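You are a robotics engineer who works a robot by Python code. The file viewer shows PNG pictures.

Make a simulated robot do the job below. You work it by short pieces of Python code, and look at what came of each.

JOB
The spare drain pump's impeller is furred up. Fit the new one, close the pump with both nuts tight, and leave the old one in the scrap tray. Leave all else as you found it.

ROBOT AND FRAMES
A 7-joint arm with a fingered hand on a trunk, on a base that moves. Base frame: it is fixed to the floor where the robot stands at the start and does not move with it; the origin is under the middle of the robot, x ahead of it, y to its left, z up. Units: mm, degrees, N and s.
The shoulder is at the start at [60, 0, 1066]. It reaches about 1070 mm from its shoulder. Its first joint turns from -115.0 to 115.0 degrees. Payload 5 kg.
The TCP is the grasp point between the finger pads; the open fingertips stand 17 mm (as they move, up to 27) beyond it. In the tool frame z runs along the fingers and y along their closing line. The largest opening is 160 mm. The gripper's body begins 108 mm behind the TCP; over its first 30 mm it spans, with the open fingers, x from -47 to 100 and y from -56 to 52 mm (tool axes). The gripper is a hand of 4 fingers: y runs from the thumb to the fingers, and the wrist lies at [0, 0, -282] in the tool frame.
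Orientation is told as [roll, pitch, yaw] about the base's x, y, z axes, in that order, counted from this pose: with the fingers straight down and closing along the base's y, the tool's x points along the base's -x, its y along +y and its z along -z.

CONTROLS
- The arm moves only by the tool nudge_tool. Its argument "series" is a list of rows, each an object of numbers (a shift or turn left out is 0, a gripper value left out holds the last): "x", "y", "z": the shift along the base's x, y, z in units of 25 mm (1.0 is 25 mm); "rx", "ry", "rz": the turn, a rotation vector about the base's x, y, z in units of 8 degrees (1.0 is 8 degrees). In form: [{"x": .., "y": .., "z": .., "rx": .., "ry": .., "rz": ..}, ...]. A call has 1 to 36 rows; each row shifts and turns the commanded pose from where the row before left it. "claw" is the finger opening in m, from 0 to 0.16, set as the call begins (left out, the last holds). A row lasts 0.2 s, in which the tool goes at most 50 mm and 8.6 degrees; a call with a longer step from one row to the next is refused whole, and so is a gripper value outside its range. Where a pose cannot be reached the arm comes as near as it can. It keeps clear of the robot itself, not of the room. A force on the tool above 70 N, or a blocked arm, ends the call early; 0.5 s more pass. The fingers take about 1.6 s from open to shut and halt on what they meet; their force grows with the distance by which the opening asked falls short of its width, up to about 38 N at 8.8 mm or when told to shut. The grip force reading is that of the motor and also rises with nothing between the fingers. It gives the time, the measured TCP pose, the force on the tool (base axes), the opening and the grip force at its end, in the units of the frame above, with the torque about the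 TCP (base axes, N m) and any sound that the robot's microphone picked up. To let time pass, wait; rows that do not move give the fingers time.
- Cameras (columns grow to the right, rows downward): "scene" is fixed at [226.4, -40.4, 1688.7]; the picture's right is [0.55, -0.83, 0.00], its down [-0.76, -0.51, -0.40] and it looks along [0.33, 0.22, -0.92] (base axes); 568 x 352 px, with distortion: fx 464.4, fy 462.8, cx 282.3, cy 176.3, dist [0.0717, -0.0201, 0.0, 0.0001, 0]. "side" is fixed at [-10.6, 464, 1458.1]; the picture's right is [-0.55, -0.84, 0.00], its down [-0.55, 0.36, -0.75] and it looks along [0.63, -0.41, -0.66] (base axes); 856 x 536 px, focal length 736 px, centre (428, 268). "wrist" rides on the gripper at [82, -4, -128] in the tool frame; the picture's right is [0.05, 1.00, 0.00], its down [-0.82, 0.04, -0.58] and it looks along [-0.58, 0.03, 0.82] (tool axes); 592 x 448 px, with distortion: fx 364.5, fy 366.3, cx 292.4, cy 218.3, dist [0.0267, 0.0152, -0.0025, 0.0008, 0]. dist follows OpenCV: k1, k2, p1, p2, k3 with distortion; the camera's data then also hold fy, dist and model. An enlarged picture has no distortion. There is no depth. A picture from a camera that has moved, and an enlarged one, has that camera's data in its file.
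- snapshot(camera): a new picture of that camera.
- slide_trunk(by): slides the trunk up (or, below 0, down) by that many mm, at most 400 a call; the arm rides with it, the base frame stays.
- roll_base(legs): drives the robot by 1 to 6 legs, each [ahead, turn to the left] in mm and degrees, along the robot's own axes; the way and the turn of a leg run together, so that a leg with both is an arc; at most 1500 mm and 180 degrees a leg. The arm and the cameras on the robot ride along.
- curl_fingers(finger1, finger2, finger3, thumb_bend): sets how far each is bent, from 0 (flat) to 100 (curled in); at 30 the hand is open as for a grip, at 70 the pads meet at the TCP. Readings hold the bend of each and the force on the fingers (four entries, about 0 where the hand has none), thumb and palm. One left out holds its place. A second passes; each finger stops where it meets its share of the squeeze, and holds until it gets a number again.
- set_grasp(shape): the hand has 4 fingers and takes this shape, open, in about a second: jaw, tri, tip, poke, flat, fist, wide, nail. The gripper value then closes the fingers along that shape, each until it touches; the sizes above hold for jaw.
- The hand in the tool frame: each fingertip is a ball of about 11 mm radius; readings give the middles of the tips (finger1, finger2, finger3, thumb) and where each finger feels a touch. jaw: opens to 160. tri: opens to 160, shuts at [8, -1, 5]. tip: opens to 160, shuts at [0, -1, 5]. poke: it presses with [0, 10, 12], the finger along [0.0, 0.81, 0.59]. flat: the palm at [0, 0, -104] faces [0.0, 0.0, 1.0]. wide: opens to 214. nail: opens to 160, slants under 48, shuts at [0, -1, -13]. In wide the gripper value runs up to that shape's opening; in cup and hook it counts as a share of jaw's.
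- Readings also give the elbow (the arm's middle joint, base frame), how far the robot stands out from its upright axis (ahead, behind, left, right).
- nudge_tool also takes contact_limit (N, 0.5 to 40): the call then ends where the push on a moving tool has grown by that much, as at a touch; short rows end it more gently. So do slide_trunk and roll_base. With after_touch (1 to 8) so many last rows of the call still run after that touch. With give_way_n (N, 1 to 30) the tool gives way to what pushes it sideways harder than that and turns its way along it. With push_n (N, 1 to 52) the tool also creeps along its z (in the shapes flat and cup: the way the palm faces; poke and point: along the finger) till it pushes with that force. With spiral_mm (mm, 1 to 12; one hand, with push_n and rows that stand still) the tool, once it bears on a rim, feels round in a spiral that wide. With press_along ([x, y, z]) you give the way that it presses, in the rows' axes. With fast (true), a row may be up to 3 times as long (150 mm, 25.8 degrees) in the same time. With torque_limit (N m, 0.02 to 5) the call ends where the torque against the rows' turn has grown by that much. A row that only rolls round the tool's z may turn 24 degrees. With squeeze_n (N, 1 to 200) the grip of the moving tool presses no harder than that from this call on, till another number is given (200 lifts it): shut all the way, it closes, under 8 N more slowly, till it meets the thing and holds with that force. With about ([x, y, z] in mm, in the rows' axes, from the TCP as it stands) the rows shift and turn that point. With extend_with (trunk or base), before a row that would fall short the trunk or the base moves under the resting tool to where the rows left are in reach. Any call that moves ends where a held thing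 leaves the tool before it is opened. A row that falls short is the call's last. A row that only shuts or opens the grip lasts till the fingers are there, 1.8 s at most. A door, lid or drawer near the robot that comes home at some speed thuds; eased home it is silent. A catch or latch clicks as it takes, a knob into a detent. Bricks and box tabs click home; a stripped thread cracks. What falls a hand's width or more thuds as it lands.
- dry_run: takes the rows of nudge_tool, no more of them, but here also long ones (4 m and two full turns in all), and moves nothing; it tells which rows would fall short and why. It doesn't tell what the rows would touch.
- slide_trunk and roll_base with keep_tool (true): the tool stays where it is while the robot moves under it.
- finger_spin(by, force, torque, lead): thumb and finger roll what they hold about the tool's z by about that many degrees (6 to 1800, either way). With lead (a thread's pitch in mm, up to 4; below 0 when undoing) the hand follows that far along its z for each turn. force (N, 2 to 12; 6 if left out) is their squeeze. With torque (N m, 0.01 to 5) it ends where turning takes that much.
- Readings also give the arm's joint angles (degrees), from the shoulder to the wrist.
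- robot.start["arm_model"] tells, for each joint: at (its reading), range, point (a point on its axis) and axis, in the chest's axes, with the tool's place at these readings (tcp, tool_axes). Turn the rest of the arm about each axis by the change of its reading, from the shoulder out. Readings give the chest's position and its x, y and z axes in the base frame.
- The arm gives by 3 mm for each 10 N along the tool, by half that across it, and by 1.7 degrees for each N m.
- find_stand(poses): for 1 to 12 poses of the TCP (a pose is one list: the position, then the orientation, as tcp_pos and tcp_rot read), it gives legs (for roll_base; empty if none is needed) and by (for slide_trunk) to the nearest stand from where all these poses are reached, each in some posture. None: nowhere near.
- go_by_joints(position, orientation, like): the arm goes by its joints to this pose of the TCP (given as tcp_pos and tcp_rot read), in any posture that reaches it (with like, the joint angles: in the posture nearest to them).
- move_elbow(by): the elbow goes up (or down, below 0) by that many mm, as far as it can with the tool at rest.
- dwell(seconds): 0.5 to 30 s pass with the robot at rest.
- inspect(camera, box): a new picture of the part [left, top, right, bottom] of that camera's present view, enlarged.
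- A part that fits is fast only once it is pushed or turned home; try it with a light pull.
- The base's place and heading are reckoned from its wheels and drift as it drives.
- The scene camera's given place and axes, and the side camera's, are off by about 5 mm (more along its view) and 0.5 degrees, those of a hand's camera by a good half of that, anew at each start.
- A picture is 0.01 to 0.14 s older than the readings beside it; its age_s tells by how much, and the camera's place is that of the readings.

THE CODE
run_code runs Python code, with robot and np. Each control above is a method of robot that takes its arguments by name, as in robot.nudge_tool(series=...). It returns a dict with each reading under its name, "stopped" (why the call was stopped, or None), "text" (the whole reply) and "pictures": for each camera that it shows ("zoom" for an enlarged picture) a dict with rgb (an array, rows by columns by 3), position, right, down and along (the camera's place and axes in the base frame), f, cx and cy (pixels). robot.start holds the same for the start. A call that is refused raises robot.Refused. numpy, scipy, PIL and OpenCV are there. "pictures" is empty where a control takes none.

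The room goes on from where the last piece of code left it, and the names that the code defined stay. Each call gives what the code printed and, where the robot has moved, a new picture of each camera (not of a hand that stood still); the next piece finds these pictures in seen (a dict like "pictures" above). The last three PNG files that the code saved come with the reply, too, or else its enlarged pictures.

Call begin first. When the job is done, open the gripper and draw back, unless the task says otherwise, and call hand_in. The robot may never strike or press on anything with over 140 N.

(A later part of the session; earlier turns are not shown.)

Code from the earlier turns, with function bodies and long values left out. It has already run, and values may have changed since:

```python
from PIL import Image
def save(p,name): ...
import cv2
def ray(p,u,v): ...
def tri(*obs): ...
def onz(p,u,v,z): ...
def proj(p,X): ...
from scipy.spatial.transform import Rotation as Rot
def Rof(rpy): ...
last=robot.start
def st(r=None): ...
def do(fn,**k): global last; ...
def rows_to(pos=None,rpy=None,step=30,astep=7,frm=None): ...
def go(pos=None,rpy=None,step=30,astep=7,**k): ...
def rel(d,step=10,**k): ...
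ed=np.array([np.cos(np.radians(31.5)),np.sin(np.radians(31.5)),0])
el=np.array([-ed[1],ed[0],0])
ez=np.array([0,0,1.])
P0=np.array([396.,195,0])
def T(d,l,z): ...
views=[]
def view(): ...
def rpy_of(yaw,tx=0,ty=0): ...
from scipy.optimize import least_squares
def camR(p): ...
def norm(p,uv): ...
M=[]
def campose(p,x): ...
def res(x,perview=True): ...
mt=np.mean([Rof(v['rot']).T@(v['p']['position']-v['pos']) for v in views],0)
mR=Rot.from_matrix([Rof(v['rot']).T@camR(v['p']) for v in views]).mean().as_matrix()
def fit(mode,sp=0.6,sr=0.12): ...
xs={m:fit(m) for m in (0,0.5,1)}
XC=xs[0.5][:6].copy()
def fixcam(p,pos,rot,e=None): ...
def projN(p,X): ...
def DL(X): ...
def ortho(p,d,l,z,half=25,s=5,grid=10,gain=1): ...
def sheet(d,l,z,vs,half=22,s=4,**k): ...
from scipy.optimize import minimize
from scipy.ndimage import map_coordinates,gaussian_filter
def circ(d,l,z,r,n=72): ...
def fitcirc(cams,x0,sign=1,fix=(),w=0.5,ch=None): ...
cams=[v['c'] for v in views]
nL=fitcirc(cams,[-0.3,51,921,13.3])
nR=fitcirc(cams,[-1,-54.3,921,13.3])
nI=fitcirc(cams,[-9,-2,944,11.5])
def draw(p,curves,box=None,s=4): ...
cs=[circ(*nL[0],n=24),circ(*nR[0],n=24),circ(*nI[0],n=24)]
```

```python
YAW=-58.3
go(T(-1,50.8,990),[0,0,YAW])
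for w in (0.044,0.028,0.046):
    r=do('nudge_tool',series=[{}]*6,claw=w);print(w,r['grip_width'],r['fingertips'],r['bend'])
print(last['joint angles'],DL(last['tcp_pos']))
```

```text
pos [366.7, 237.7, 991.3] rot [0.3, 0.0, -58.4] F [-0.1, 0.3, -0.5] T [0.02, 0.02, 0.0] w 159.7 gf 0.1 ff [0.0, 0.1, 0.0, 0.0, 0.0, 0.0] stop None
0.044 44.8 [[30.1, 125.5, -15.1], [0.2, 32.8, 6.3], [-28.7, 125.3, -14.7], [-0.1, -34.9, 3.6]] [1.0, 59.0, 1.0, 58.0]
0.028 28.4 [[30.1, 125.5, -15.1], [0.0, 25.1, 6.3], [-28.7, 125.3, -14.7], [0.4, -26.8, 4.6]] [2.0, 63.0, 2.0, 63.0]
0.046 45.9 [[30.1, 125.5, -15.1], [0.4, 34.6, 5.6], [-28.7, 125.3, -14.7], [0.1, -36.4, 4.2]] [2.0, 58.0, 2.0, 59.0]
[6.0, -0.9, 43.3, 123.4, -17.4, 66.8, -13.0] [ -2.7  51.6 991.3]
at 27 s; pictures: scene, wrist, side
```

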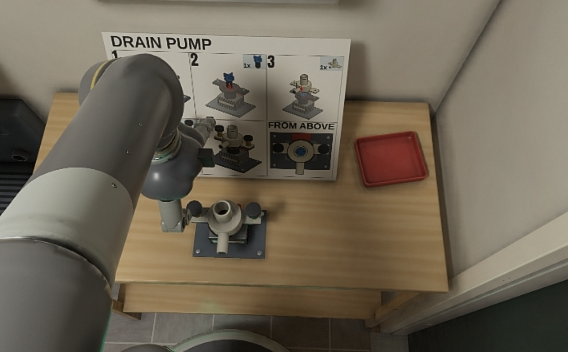

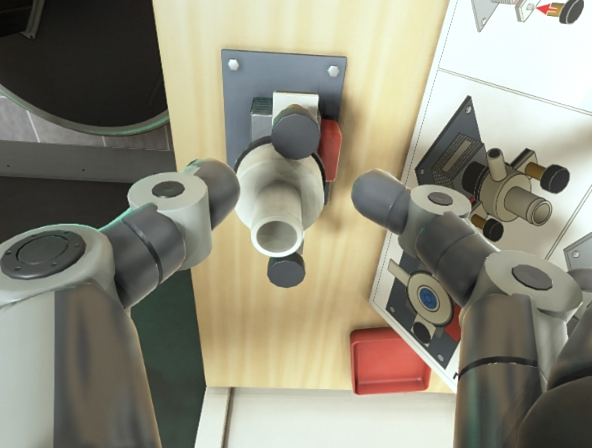

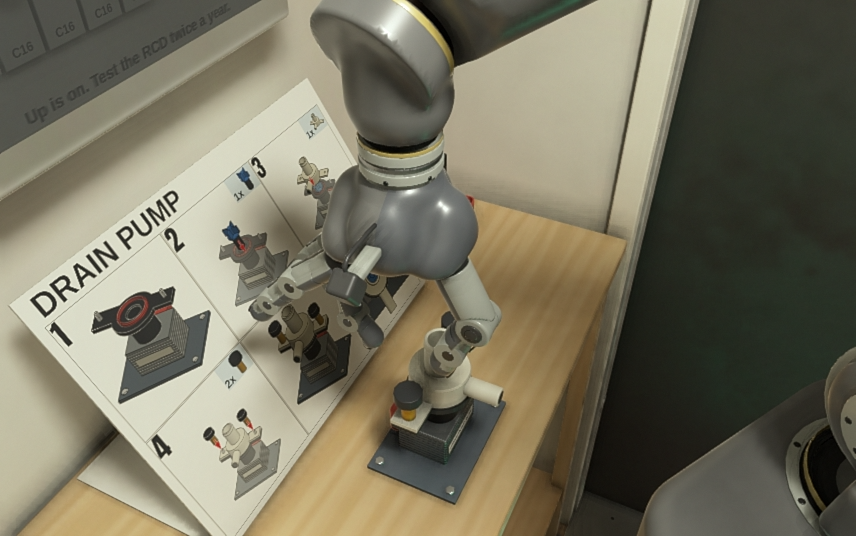

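```python
def wv(box=None):
    r=robot.snapshot(camera='wrist') if box is None else robot.inspect(camera='wrist',box=box)
    p=r['pictures']['wrist' if box is None else 'zoom']
    return fixcam(p,last['tcp_pos'],last['tcp_rot'])
def tcp_est():
    p=robot.snapshot(camera='wrist')['pictures']['wrist']
    Rt=Rof(last['tcp_rot']);return (np.array(last['tcp_pos'])+p['position']-Rt@mt)/2
def gop(pos,rpy,tol=0.5,n=3,**k):
    r=go(pos,rpy,**k)
    for i in range(n):
        if last['stopped']: break
        e=np.array(pos)-tcp_est();w=Rot.from_matrix(Rof(rpy)@Rof(last['tcp_rot']).T).as_rotvec(degrees=True)
        if np.abs(e).max()<tol and np.abs(w).max()<0.3: break
        e*=0.8;w*=0.7
        kk={a:b for a,b in k.items() if a in('contact_limit',)}
        do('nudge_tool',series=[dict(x=e[0]/25,y=e[1]/25,z=e[2]/25,rx=w[0]/8,ry=w[1]/8,rz=w[2]/8),{}],**kk)
    print('  ->',DL(tcp_est()),last['tcp_rot'],last['contact_force'],last['stopped'])
c=wv();print(fitcirc([c],[-1,50.8,922.8,14],fix=(2,)))
gop(T(-0.2,50.8,950),[0,0,YAW])
c=wv();print(fitcirc([c],[-1,50.8,922.8,14],fix=(2,)))
gop(T(-0.2,50.8,922),[0,0,YAW],step=8,contact_limit=6)
c=wv();print(fitcirc([c],[-1,50.8,922.8,14],fix=(2,)))
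save(robot.inspect(camera='side',box=[340,320,500,460])['pictures']['zoom'],'a.png')
```

```text
(array([ -0.32,  51.65, 922.8 ,  15.54]), np.float64(1.04))
pos [368.9, 239.5, 949.9] rot [-0.3, 0.0, -57.9] F [-0.1, -0.1, 0.0] T [-0.01, -0.01, 0.02] w 45.9 gf 0.1 ff [0.0, 0.1, 0.0, 0.0, 0.1, 0.0] stop None
  -> [  1.1  50.7 950.7] [-0.2, 0.0, -58.5] [-0.3, -0.2, 0.1] None
(array([ -1.42,  52.39, 922.8 ,  14.08]), np.float64(0.57))
pos [369.7, 236.9, 921.0] rot [0.3, 0.1, -58.1] F [0.0, -0.4, 0.7] T [-0.02, -0.03, -0.02] w 45.9 gf 0.1 ff [0.0, 0.0, 0.1, 0.1, 0.0, 0.0] stop None
  -> [  0.3  50.9 922.9] [-0.2, 0.0, -58.3] [0.4, -0.1, -1.4] None
(array([ -0.86,  49.03, 922.8 ,  14.24]), np.float64(0.9))
at 33 s; pictures: scene, wrist, side, a.png
```

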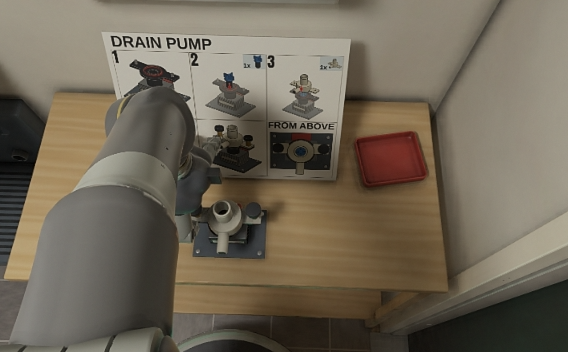

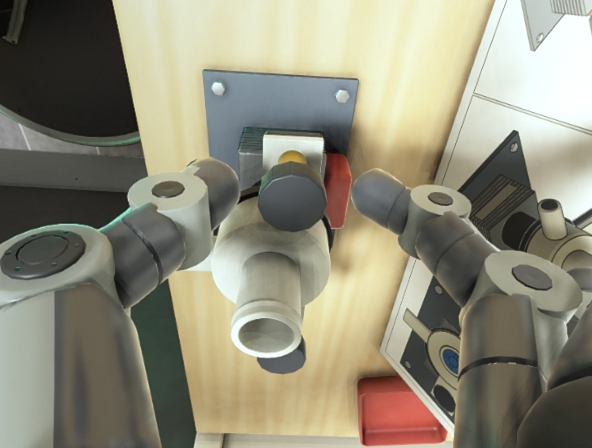

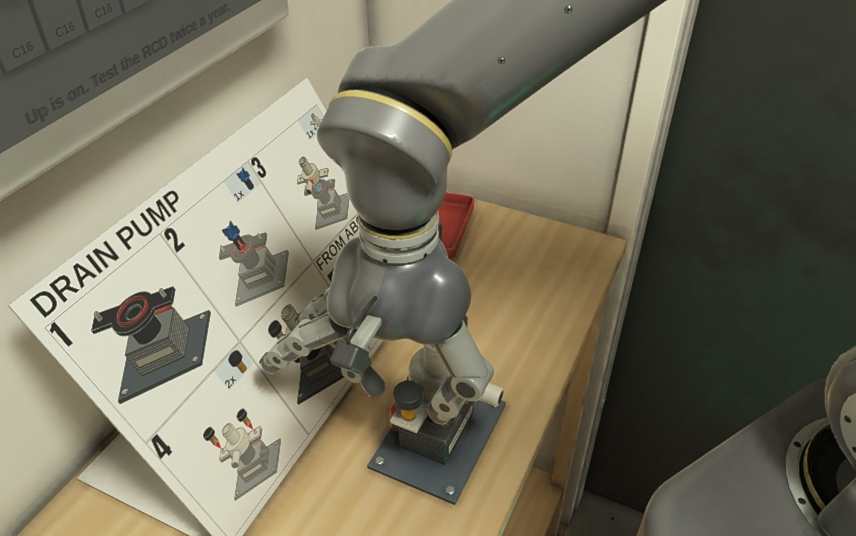

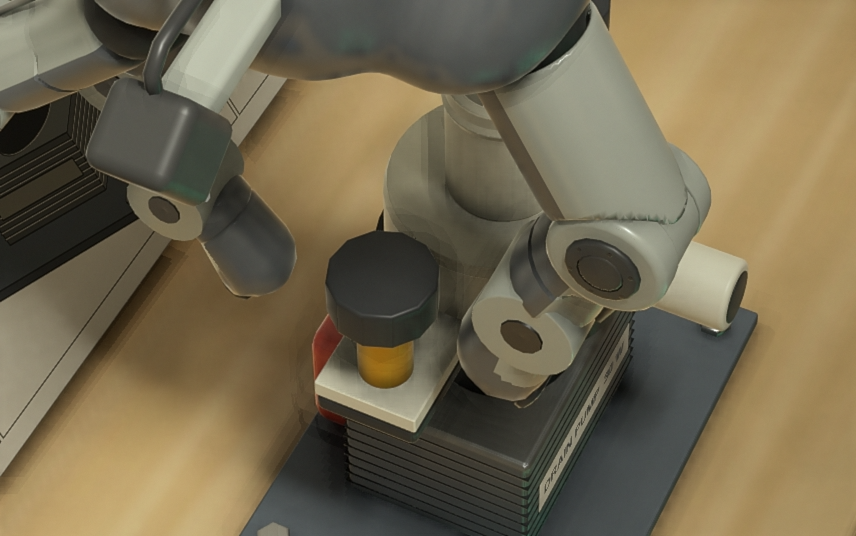

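```python
def toolcam(p):
    R=mR@Rot.from_rotvec(XC[:3],degrees=True).as_matrix()
    q=dict(p);q.update(position=mt+mR@XC[3:6],right=R[:,0],down=R[:,1],along=R[:,2]);return q
def ball(c,X,r,n=24):
    X=np.array(X,float);d=X-c['position'];d/=np.linalg.norm(d);a=np.cross(d,[0,1,0.1]);a/=np.linalg.norm(a);b=np.cross(d,a)
    t=np.linspace(0,2*np.pi,n,endpoint=False);return X+r*(np.cos(t)[:,None]*a+np.sin(t)[:,None]*b)
def tcirc(x,y,z,r,n=24):
    t=np.linspace(0,2*np.pi,n,endpoint=False);return np.c_[x+r*np.cos(t),y+r*np.sin(t),np.full(n,z)]
def over(p,curves,col=(255,0,0)):
    im=p['rgb'].copy()
    for c in curves:
        for u in projN(p,c): cv2.circle(im,(int(round(u[0])),int(round(u[1]))),1,col,-1)
    return im
z=robot.inspect(camera='wrist',box=[190,120,400,280])['pictures']['zoom'];tc=toolcam(z)
ft=last['fingertips']
im=over(tc,[ball(tc,ft[1],11),ball(tc,ft[3],11),tcirc(0,-1,0,14),tcirc(0,-1,12,14),tcirc(0,-1,35,6)])
Image.fromarray(im).resize((1184,896),Image.BICUBIC).save('a.png');print(ft,z['rgb'].shape)
```

```text
[[30.1, 125.5, -15.1], [0.4, 34.6, 5.6], [-28.7, 125.3, -14.7], [0.1, -36.4, 4.2]] (450, 592, 3)
at 33 s; pictures: a.png
```

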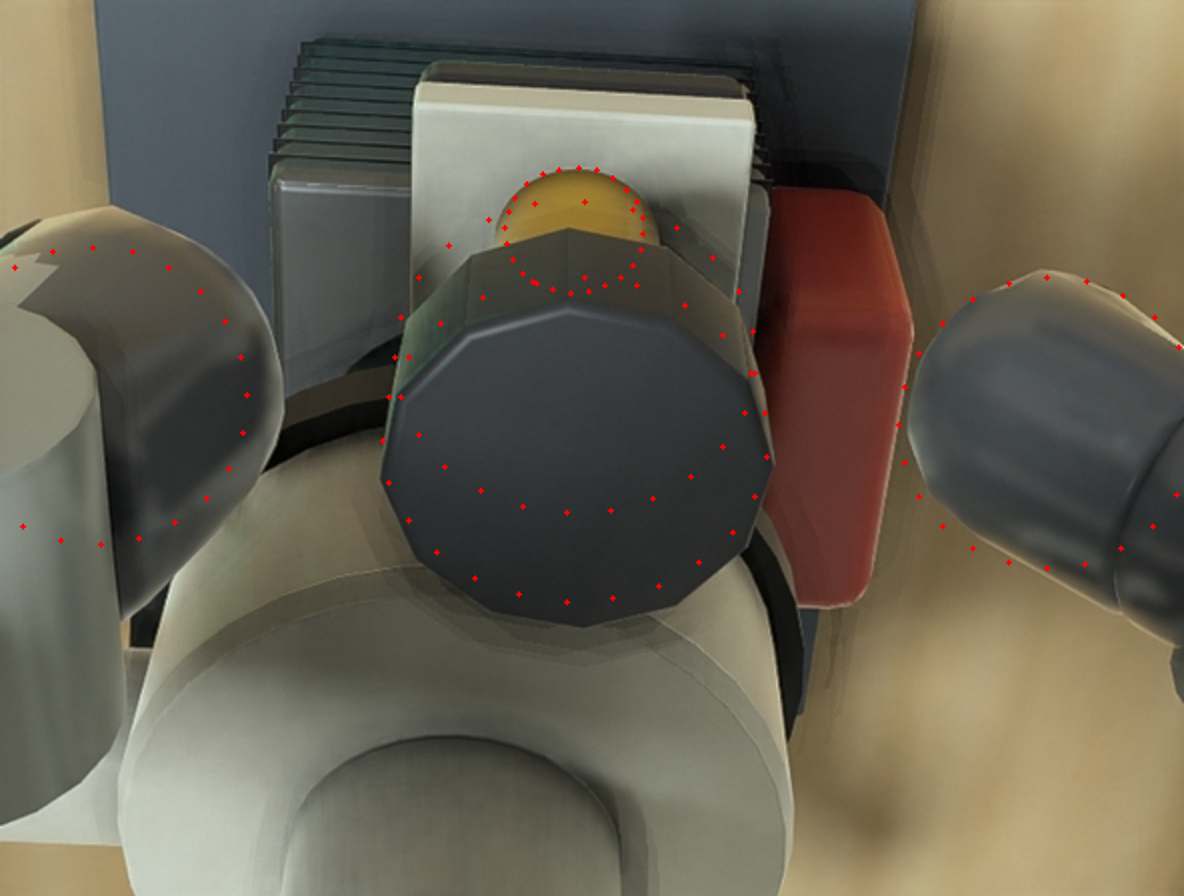

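```python
r=do('nudge_tool',series=[{}]*6,claw=0.0,squeeze_n=5);print(r['text'])
z=robot.inspect(camera='wrist',box=[190,120,400,280])['pictures']['zoom'];tc=toolcam(z)
ft=last['fingertips']
im=over(tc,[ball(tc,ft[1],11),ball(tc,ft[3],11),tcirc(0,-1,0,14),tcirc(0,-1,12,14),tcirc(0,-1,35,7)])
Image.fromarray(im).resize((1184,896),Image.BICUBIC).save('a.png')
```

```text
clock: 34.9
tcp_pos: [369.7, 238.4, 923.0]
tcp_rot: [-0.2, 0.0, -58.5]
contact_force: [-0.9, -0.7, -0.6]
mean force: [-0.57, -0.33, 0.01]
wrist_torque: [-0.01, 0.03, -0.03]
grip_width: 24.9
gripper_force: 5.0
shape: tip
bend: [22.0, 65.0, 22.0, 63.0]
finger forces: [0.0, 3.6, 0.0, 0.0, 5.0, 0.1]
fingertips: [[29.5, 100.6, 1.4], [0.1, 20.5, 5.8], [-30.6, 101.4, 0.9], [0.5, -26.2, 3.9]]
touch: [-, [1.8, 11.8, 6.1], -, [-1.4, -14.7, 3.7]]
joint angles: [6.7, 8.6, 46.8, 127.5, -23.1, 54.9, -0.5]
elbow: [145.5, 17.4, 1444.1]
joints allow a turn about the tool's z of: [170.0, -200.0]
trunk travel left (down, up): [-675.0, 315.0]
robot x, y, heading: [-2.7, 3.9, -0.3]
stands out: [489.0, 302.0, 345.0, 345.0]
chest position: [0.2, 0.5, 1065.0]
chest axes: [[1.0, 0.0, 0.0], [0.0, 1.0, 0.0], [0.0, 0.0, 1.0]]
at 35 s; pictures: scene, wrist, side, a.png
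```

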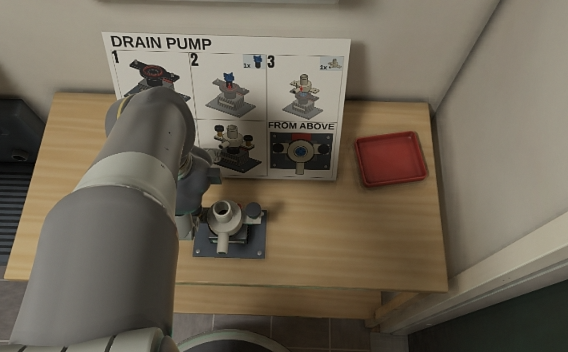

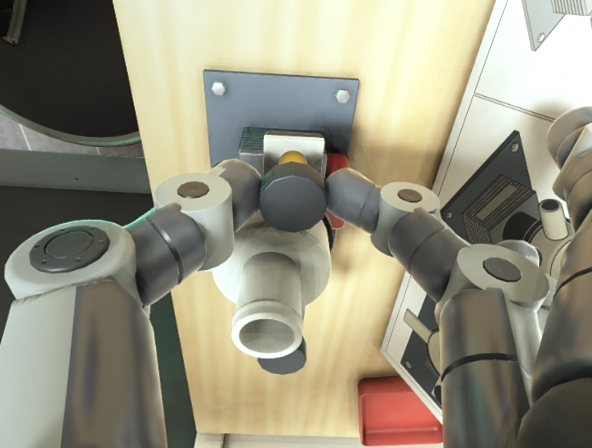

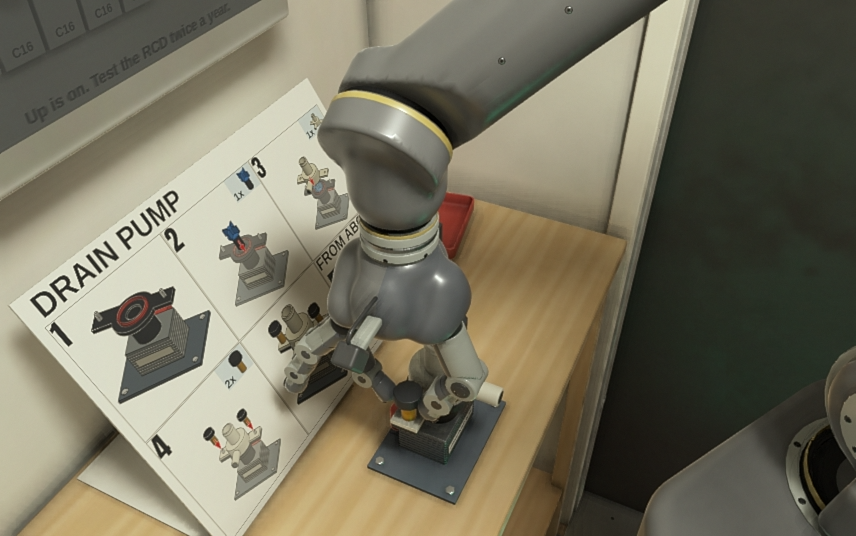

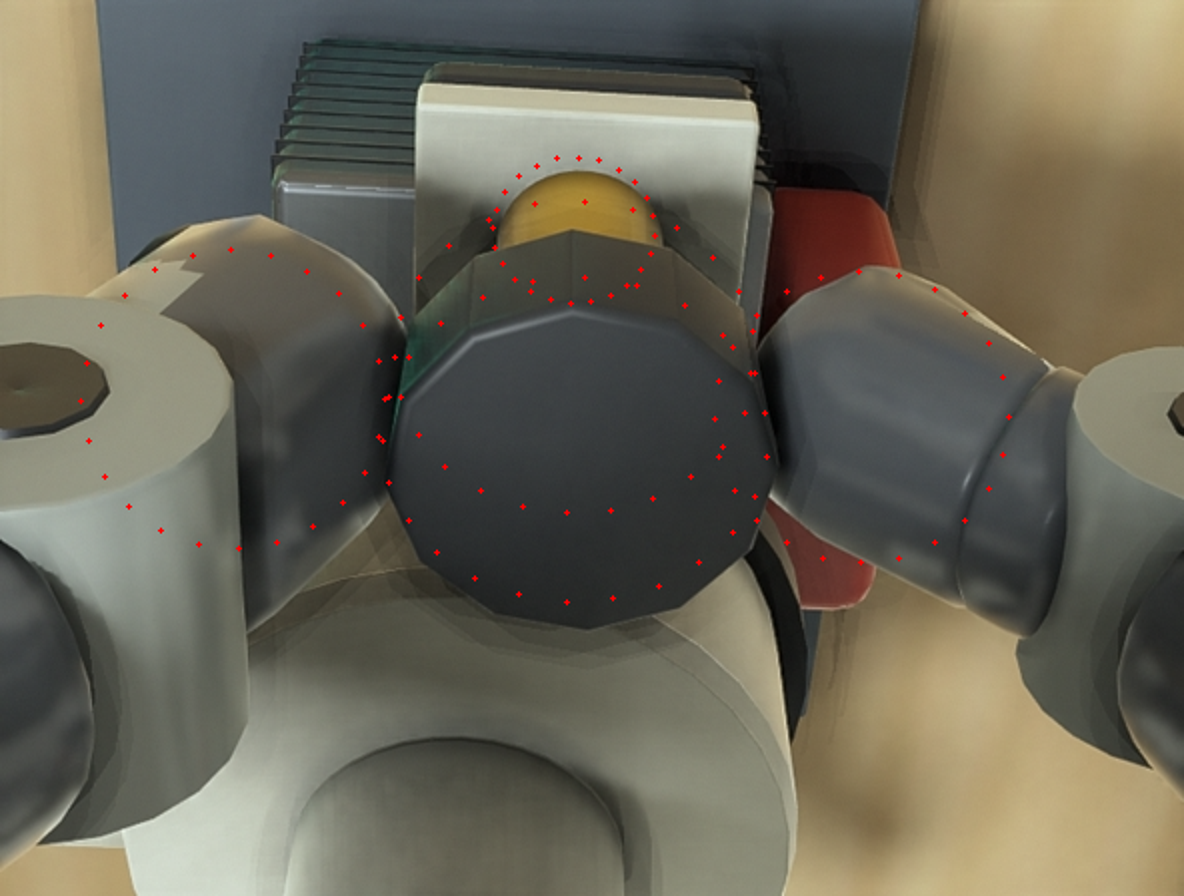

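```python
do('nudge_tool',series=[{}]*4,claw=0.046)
gop(T(-0.2,50.8,950),[0,0,YAW])
r=do('nudge_tool',series=[{}]*6,claw=0.0,squeeze_n=5);print(r['fingertips'])
r=do('nudge_tool',series=[dict(z=-0.02)]*30,contact_limit=1.5);print(r['text']);print(DL(tcp_est()))
r=do('dwell',seconds=1);print(r['text'])
z=robot.inspect(camera='side',box=[360,350,460,440])['pictures']['zoom'];save(z,'a.png')
```

```text
pos [369.9, 236.9, 948.5] rot [0.3, 0.0, -58.5] F [-1.1, 0.6, -0.5] T [0.01, -0.02, -0.01] w 45.0 gf 0.2 ff [0.1, 0.0, 0.0, 0.0, 0.1, 0.1] stop None
  -> [  0.7  51.1 949.1] [-0.3, -0.1, -58.6] [-0.5, -0.2, 0.3] None
[[29.7, 101.4, 2.2], [-0.3, 8.3, 6.0], [-30.4, 102.1, 0.7], [0.8, -11.3, 4.5]]
clock: 45.7
tcp_pos: [369.7, 240.1, 944.2]
tcp_rot: [-0.2, 0.0, -58.4]
contact_force: [0.4, 0.1, 0.2]
wrist_torque: [0.01, 0.01, 0.02]
grip_width: 0.0
gripper_force: 5.5
shape: tip
bend: [23.0, 71.0, 23.0, 70.0]
finger forces: [0.1, 0.1, 0.1, 0.0, 0.0, 0.0]
fingertips: [[29.9, 100.0, 2.1], [-0.3, 8.3, 6.0], [-29.7, 99.1, 1.8], [0.8, -11.3, 4.5]]
joint angles: [7.6, 5.8, 47.2, 125.9, -21.3, 59.0, -4.3]
elbow: [128.2, 21.0, 1446.0]
joints allow a turn about the tool's z of: [180.0, -200.0]
trunk travel left (down, up): [-674.0, 316.0]
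robot x, y, heading: [-2.7, 3.9, -0.3]
stands out: [487.0, 302.0, 345.0, 345.0]
chest position: [0.2, 0.6, 1065.0]
chest axes: [[1.0, 0.0, 0.0], [0.0, 1.0, -0.0001], [0.0, 0.0001, 1.0]]
stopped in row 14: the force on the tool changed by as much as was asked; the commanded pose now lies on the row's line, as far along as the tool got
[  1.2  52.1 944. ]
clock: 46.7
tcp_pos: [369.7, 240.1, 944.2]
tcp_rot: [-0.2, 0.0, -58.4]
contact_force: [0.6, 0.0, -0.1]
mean force: [-0.18, -0.08, -0.08]
wrist_torque: [0.0, -0.03, 0.0]
grip_width: 0.0
gripper_force: 5.1
shape: tip
bend: [23.0, 71.0, 23.0, 70.0]
finger forces: [0.0, 0.0, 0.1, 0.1, 0.0, 0.1]
fingertips: [[29.9, 100.0, 2.1], [-0.3, 8.3, 6.0], [-29.7, 99.1, 1.8], [0.8, -11.3, 4.5]]
joint angles: [7.6, 5.8, 47.2, 125.9, -21.3, 59.0, -4.3]
elbow: [128.2, 21.0, 1446.0]
trunk travel left (down, up): [-674.0, 316.0]
robot x, y, heading: [-2.7, 3.9, -0.3]
stands out: [487.0, 302.0, 345.0, 345.0]
chest position: [0.2, 0.6, 1065.0]
chest axes: [[1.0, 0.0, 0.0], [0.0, 1.0, -0.0001], [0.0, 0.0001, 1.0]]
at 47 s; pictures: scene, wrist, side, a.png
```

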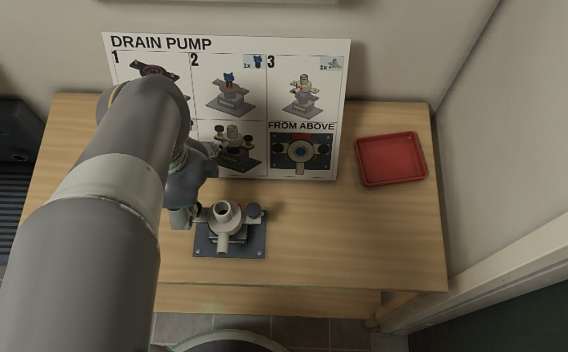

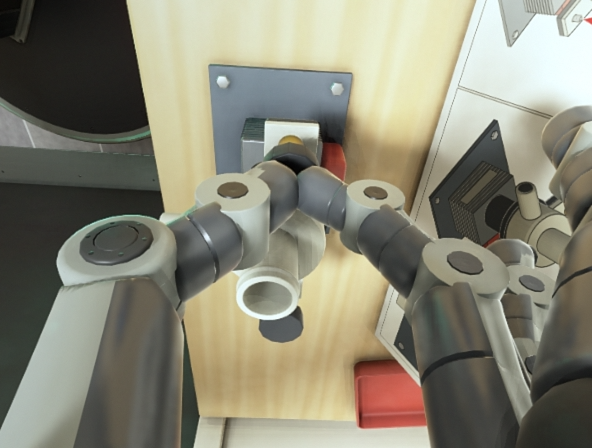

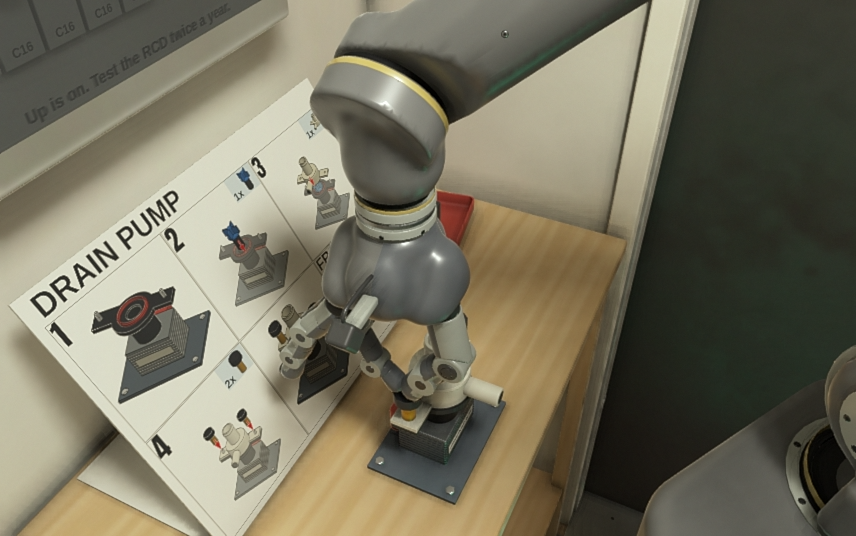

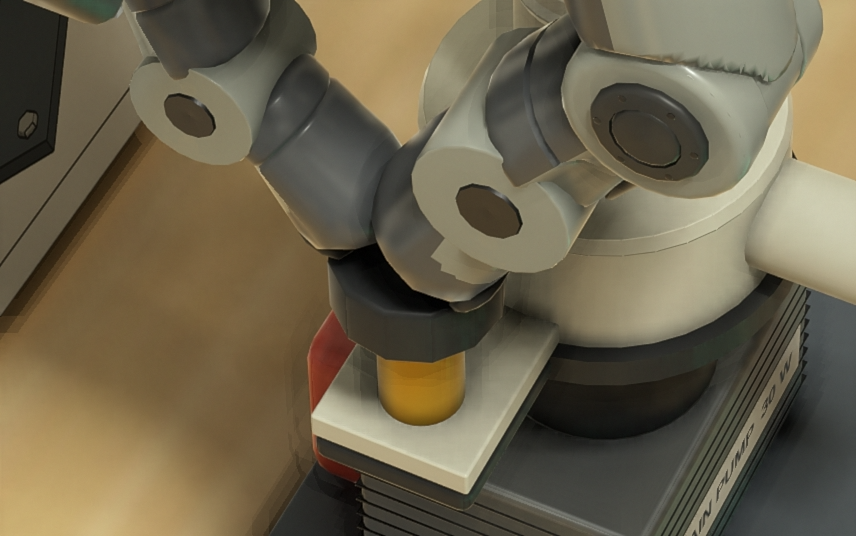

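```python
for i in range(12):
    r=do('nudge_tool',series=[dict(z=-0.03),{},{},{}])
    print(DL(tcp_est()),r.get('mean force'),r['finger forces'],r.get('touch'))
    if r['mean force'][2]>3: break
```

```text
[  0.2  53.  944.6] [0.62, 0.38, 1.86] [0.0, 0.1, 0.0, 0.0, 0.1, 0.1] None
[  0.1  53.  944.6] [0.56, 0.25, 3.39] [0.0, 0.1, 0.0, 0.0, 0.0, 0.1] None
at 48 s; pictures: scene, wrist, side
```

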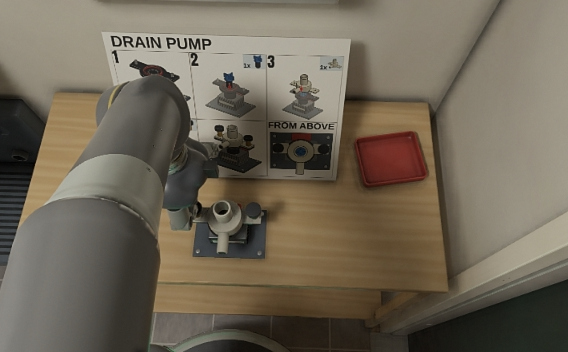

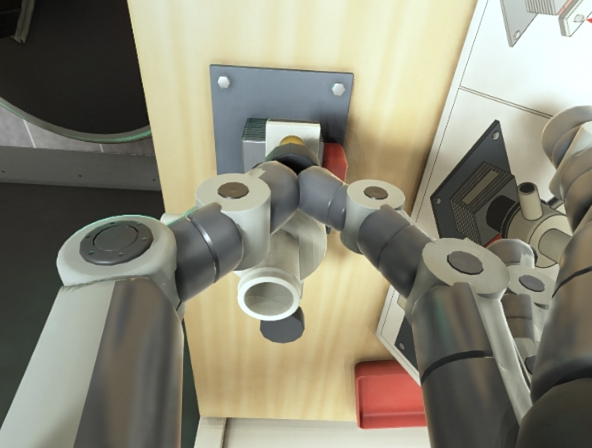

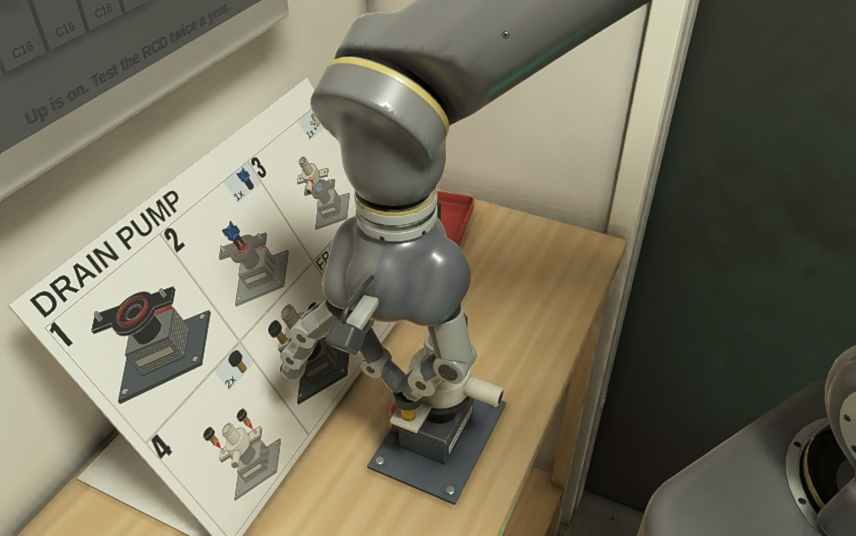

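```python
XC[3:6]+=mR.T@np.array([0,0,-3.5])
rel([0,0,6])
do('nudge_tool',series=[{}]*5,claw=0.042,squeeze_n=200)
gop(T(-0.2,50.8,925),[0,0,YAW],step=8,contact_limit=6)
BOX=[190,120,400,280]
def nutpic(name=None,dz=0):
    z=robot.inspect(camera='wrist',box=BOX)['pictures']['zoom'];tc=toolcam(z)
    im=over(tc,[tcirc(0,-1,-1+dz,14),tcirc(0,-1,11+dz,14),tcirc(0,-1,33+dz,7)])
    if name: Image.fromarray(im).save(name)
    return im
a=nutpic()
s0=robot.inspect(camera='side',box=[360,350,460,440])['pictures']['zoom']['rgb']
r=do('finger_spin',by=-180,force=10);print(r['text'])
b=nutpic()
s1=robot.inspect(camera='side',box=[360,350,460,440])['pictures']['zoom']['rgb']
Image.fromarray(np.hstack([a,b])).save('a.png');Image.fromarray(np.hstack([s0,s1])).save('b.png')
```

```text
pos [369.1, 240.9, 949.1] rot [-0.3, 0.0, -58.4] F [0.0, -0.4, -0.2] T [0.02, 0.01, 0.02] w 0.0 gf 5.3 ff [0.0, 0.0, 0.0, 0.0, 0.1, 0.0] stop None
pos [370.0, 237.9, 924.7] rot [0.2, 0.0, -58.4] F [-0.4, -0.3, -0.4] T [0.02, -0.05, 0.03] w 43.0 gf 0.1 ff [0.0, 0.1, 0.1, 0.0, 0.0, 0.1] stop None
  -> [ -0.4  51.2 924.9] [-0.1, 0.0, -58.1] [-0.1, -0.3, 0.3] None
clock: 104.5
tcp_pos: [363.9, 232.0, 930.1]
tcp_rot: [-0.8, -1.3, 2.7]
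contact_force: [-1.7, -3.5, 0.0]
mean force: [-3.45, 0.46, 0.5]
wrist_torque: [-0.04, 0.0, -0.14]
grip_width: 83.1
gripper_force: 0.1
shape: tip
bend: [1.0, 50.0, 1.0, 49.0]
finger forces: [0.1, 0.1, 0.0, 0.1, 3.2, 0.0]
fingertips: [[30.6, 124.8, -14.9], [-0.4, 51.6, 6.0], [-29.8, 125.4, -15.0], [-0.5, -54.3, 3.9]]
touch: [-, -, -, [-9.8, -49.9, 3.9]]
joint angles: [8.5, 5.6, 48.8, 129.0, -22.3, 54.8, -61.8]
elbow: [129.3, 21.9, 1450.3]
trunk travel left (down, up): [-674.0, 316.0]
robot x, y, heading: [-2.7, 3.9, -0.3]
stands out: [421.0, 302.0, 375.0, 345.0]
chest position: [0.1, 0.3, 1065.0]
chest axes: [[1.0, -0.0001, 0.0001], [0.0001, 1.0, 0.0002], [-0.0001, -0.0002, 1.0]]
fingers rolled: -99.0
strokes: 4
stopped: it turns too hard, or the strokes slip, at about 1.14 N m
at 105 s; pictures: scene, wrist, side, a.png, b.png
```

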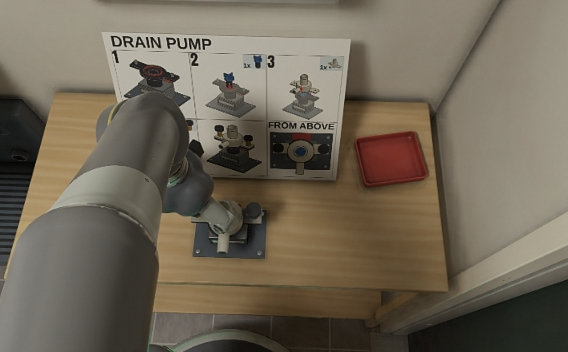

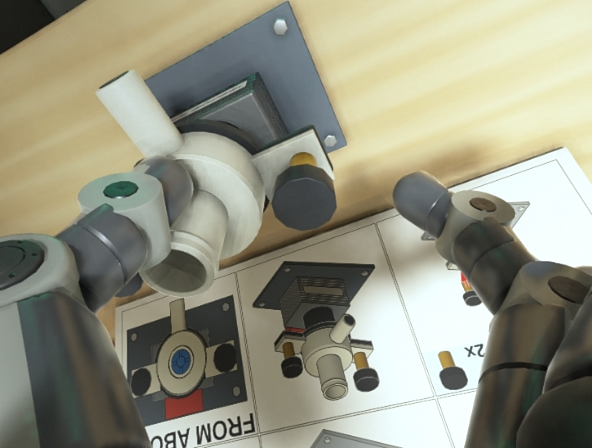

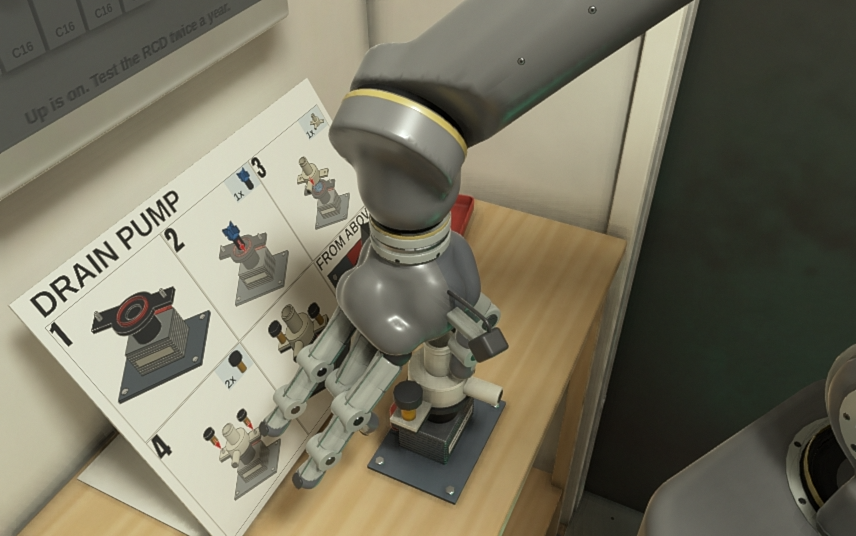

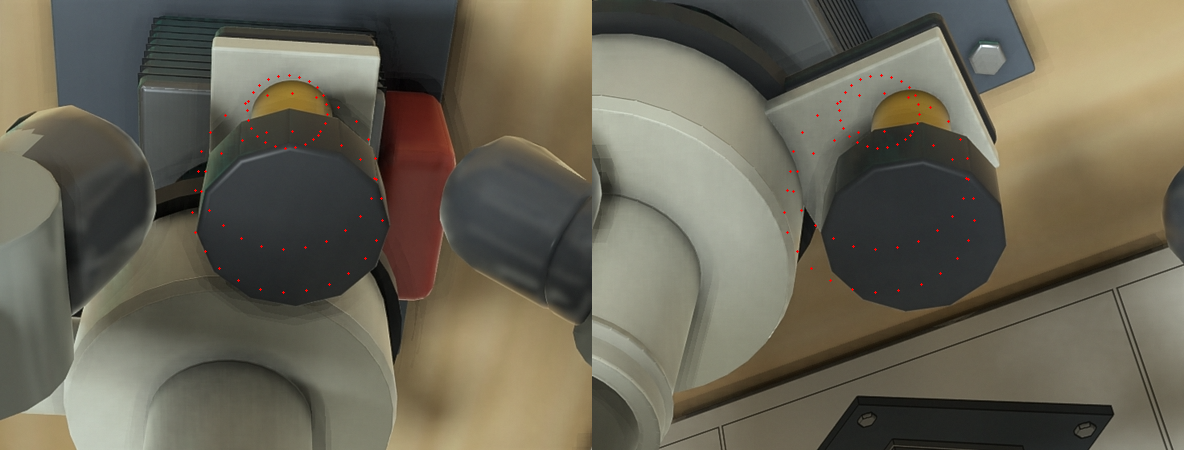

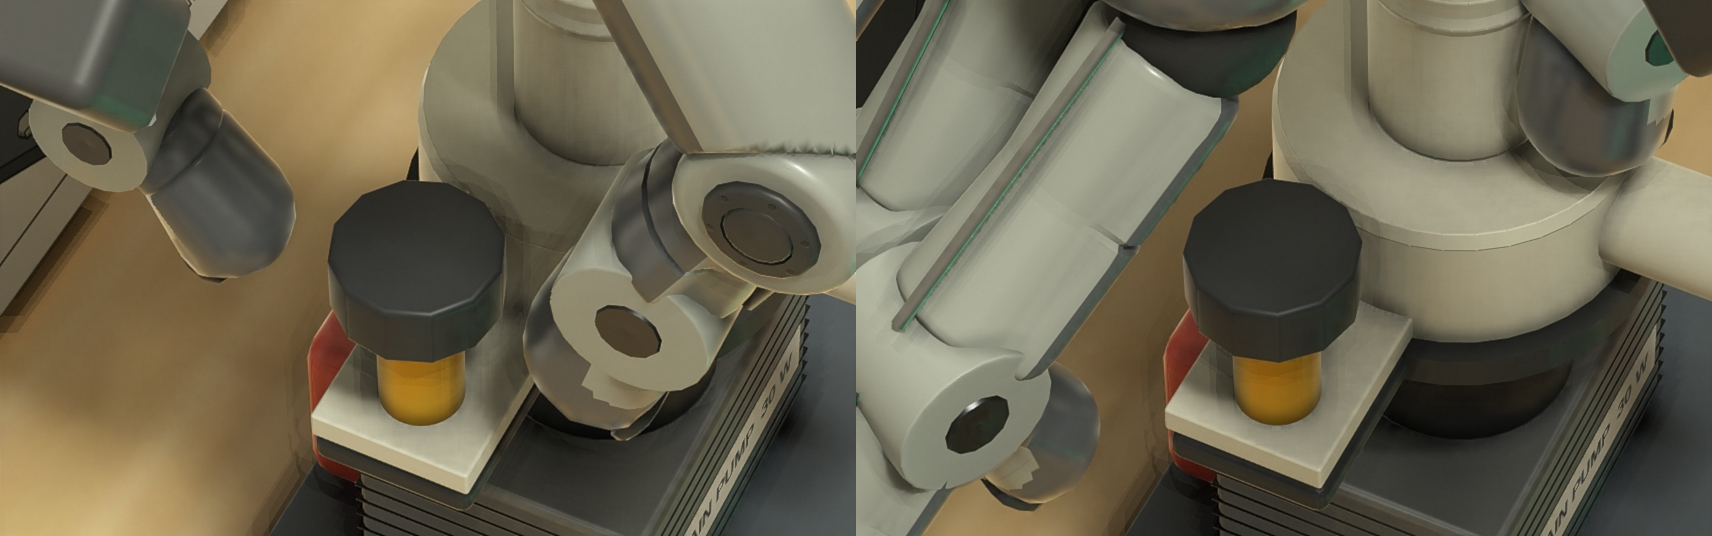

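```python
rel([-6,-1,0],step=3)
print(last.get('touch'))
rel([0,0,60],step=10,contact_limit=8)
gop(T(-0.2,50.8,990),[0,0,YAW])
c=wv()
print(fitcirc([c],[-9.5,-1.7,951.5,12],fix=(2,)))
save(robot.inspect(camera='side',box=[340,290,540,510])['pictures']['zoom'],'a.png')
```

```text
pos [358.1, 234.0, 928.9] rot [-0.7, -1.4, 2.8] F [-0.4, -0.6, 0.4] T [0.02, 0.03, -0.01] w 80.3 gf 0.1 ff [0.1, 0.0, 0.0, 0.0, 0.0, 0.1] stop None
None
pos [358.6, 231.4, 988.4] rot [-0.6, -1.4, 2.9] F [-0.5, -0.8, -0.6] T [-0.02, 0.01, -0.01] w 81.0 gf 0.0 ff [0.1, 0.1, 0.1, 0.0, 0.0, 0.0] stop None
pos [368.9, 240.8, 991.4] rot [-0.1, 0.2, -58.4] F [-0.2, -0.4, 0.4] T [0.03, -0.02, 0.02] w 81.0 gf 0.1 ff [0.0, 0.0, 0.0, 0.0, 0.0, 0.0] stop None
  -> [ -0.5  51.1 990.3] [-0.1, -0.2, -58.2] [1.4, 0.4, -0.1] None
(array([ -8.23,  -2.97, 951.5 ,  12.02]), np.float64(2.14))
at 112 s; pictures: scene, wrist, side, a.png
```

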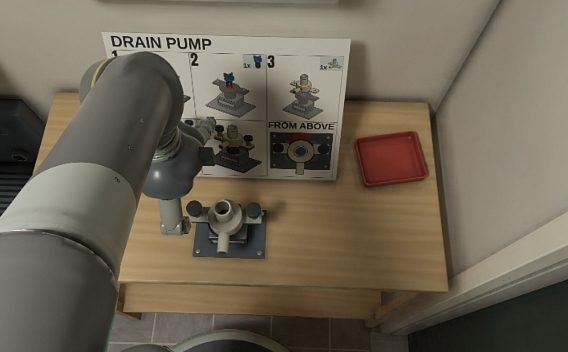

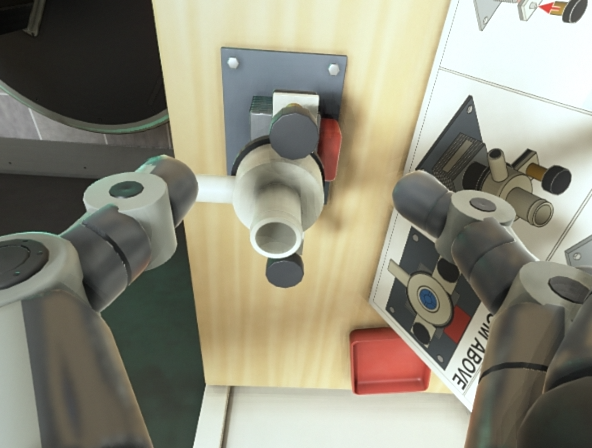

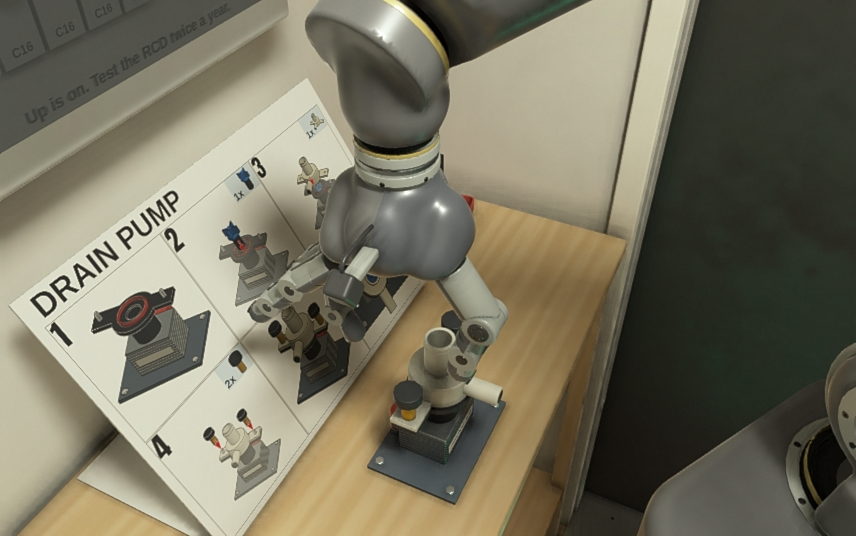

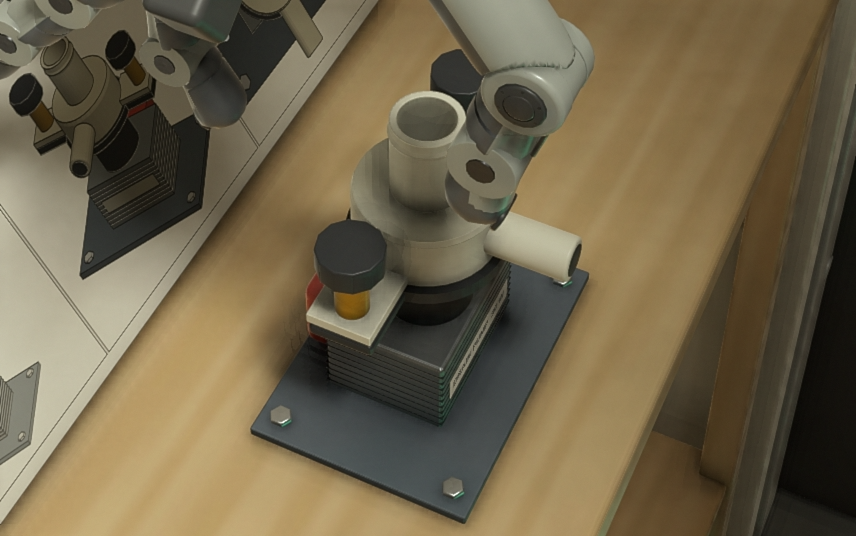

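```python
def ty(yaw): return Rof([0,0,yaw])[:,1]
def tcp_for(d,l,z,yaw,off=1.0): return T(d,l,z)+off*ty(yaw)
NL=(-1.0,50.8);NR=(-1.7,-54.5)
do('nudge_tool',series=[{}]*4,claw=0.040)
gop(tcp_for(*NL,960,-73.3),[0,0,-73.3])
gop(tcp_for(*NL,925.5,-73.3),[0,0,-73.3],step=8,contact_limit=6)
a=nutpic()
r=do('nudge_tool',series=[{}]*5,claw=0.0,squeeze_n=28);print(st(),r.get('touch'),r['fingertips'])
def turn(deg,dz=0,per=6,still=0,**k):
    n=int(np.ceil(abs(deg)/per));ab=(-1.0*ty(last['tcp_rot'][2])).tolist()
    return do('nudge_tool',series=[dict(rz=deg/n/8,z=dz/n/25)]*n+[{}]*still,about=ab,**k)
for i in range(8):
    r=turn(3.75,still=2);print(st(),r.get('touch'))
    if abs(r['wrist_torque'][2])>0.9: break
b=nutpic()
Image.fromarray(np.hstack([a,b])).save('a.png')
```

```text
pos [370.2, 239.2, 959.8] rot [0.1, 0.0, -73.6] F [0.4, 0.1, -0.9] T [-0.02, 0.04, -0.01] w 38.8 gf 0.2 ff [0.1, 0.1, 0.1, 0.1, 0.0, 0.0] stop None
  -> [ -0.   51.1 959.9] [0.0, 0.1, -73.3] [0.3, -0.2, 0.4] None
pos [370.3, 238.4, 926.4] rot [0.0, 0.1, -73.3] F [-0.6, 0.5, -0.4] T [0.0, 0.01, -0.01] w 38.8 gf 0.0 ff [0.0, 0.1, 0.0, 0.1, 0.0, 0.0] stop None
  -> [ -0.6  50.1 925.5] [-0.4, -0.1, -73.3] [-0.2, -0.2, -0.3] None
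pos [369.7, 238.4, 924.6] rot [-0.3, -0.1, -73.3] F [-1.7, 0.6, -1.2] T [0.03, -0.03, 0.01] w 22.4 gf 28.4 ff [0.0, 25.5, 0.0, 0.0, 25.9, 0.0] stop None [None, [-1.3, 12.3, 6.2], None, [-1.3, -14.1, 3.6]] [[30.1, 100.2, 2.0], [0.0, 19.6, 5.0], [-30.0, 100.9, 1.8], [0.3, -23.6, 4.6]]
pos [369.6, 238.2, 924.5] rot [-0.1, -0.1, -69.4] F [-3.2, 2.4, 0.4] T [0.03, -0.02, -0.03] w 22.2 gf 28.0 ff [0.0, 25.5, 0.1, 0.1, 27.5, 0.1] stop None [None, [-1.8, 12.7, 6.1], None, [-0.9, -14.8, 4.2]]
pos [369.5, 238.2, 924.5] rot [0.0, -0.1, -65.9] F [-2.2, 1.0, 0.0] T [0.04, -0.03, -0.09] w 22.2 gf 28.5 ff [0.0, 25.6, 0.0, 0.0, 27.4, 0.0] stop None [None, [-0.6, 13.2, 6.5], None, [-0.6, -13.7, 3.6]]
pos [369.5, 238.3, 924.5] rot [-0.1, -0.1, -62.0] F [-4.9, 1.0, 1.2] T [0.02, -0.01, -0.04] w 22.2 gf 27.8 ff [0.0, 25.3, 0.0, 0.1, 28.8, 0.1] stop None [None, [-0.6, 12.9, 6.0], None, [-1.5, -13.7, 3.9]]
pos [369.4, 238.2, 924.5] rot [0.0, 0.0, -58.1] F [-4.7, 1.3, 0.4] T [0.03, 0.01, -0.03] w 22.2 gf 28.1 ff [0.1, 25.3, 0.1, 0.0, 29.0, 0.1] stop None [None, [-0.8, 13.1, 5.7], None, [-0.9, -14.0, 4.7]]
pos [368.1, 238.4, 924.7] rot [-0.1, 0.0, -54.6] F [-1.6, 0.2, 0.0] T [0.05, -0.04, -0.05] w 22.2 gf 28.1 ff [0.0, 26.0, 0.0, 0.0, 27.3, 0.1] stop None [None, [-0.7, 13.6, 5.3], None, [-1.7, -14.2, 3.5]]
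pos [368.1, 238.4, 924.7] rot [0.0, 0.1, -50.6] F [-3.0, 0.4, -0.1] T [0.04, -0.01, -0.02] w 22.2 gf 27.8 ff [0.0, 25.4, 0.0, 0.0, 28.6, 0.0] stop None [None, [-1.0, 13.1, 5.8], None, [-0.7, -13.8, 4.0]]
pos [368.0, 238.3, 924.7] rot [0.0, 0.0, -47.2] F [-4.6, 0.2, 0.3] T [0.0, 0.02, -0.03] w 22.2 gf 28.1 ff [0.1, 25.6, 0.1, 0.0, 28.7, 0.0] stop None [None, [-1.3, 12.3, 6.6], None, [-0.7, -13.7, 4.3]]
pos [367.9, 238.3, 924.7] rot [-0.1, 0.2, -43.4] F [-2.9, 0.0, 1.1] T [0.03, -0.04, -0.03] w 22.2 gf 28.1 ff [0.0, 25.5, 0.0, 0.0, 28.6, 0.1] stop None [None, [-1.4, 12.9, 6.0], None, [-1.1, -14.4, 4.1]]
at 128 s; pictures: scene, wrist, side, a.png
```

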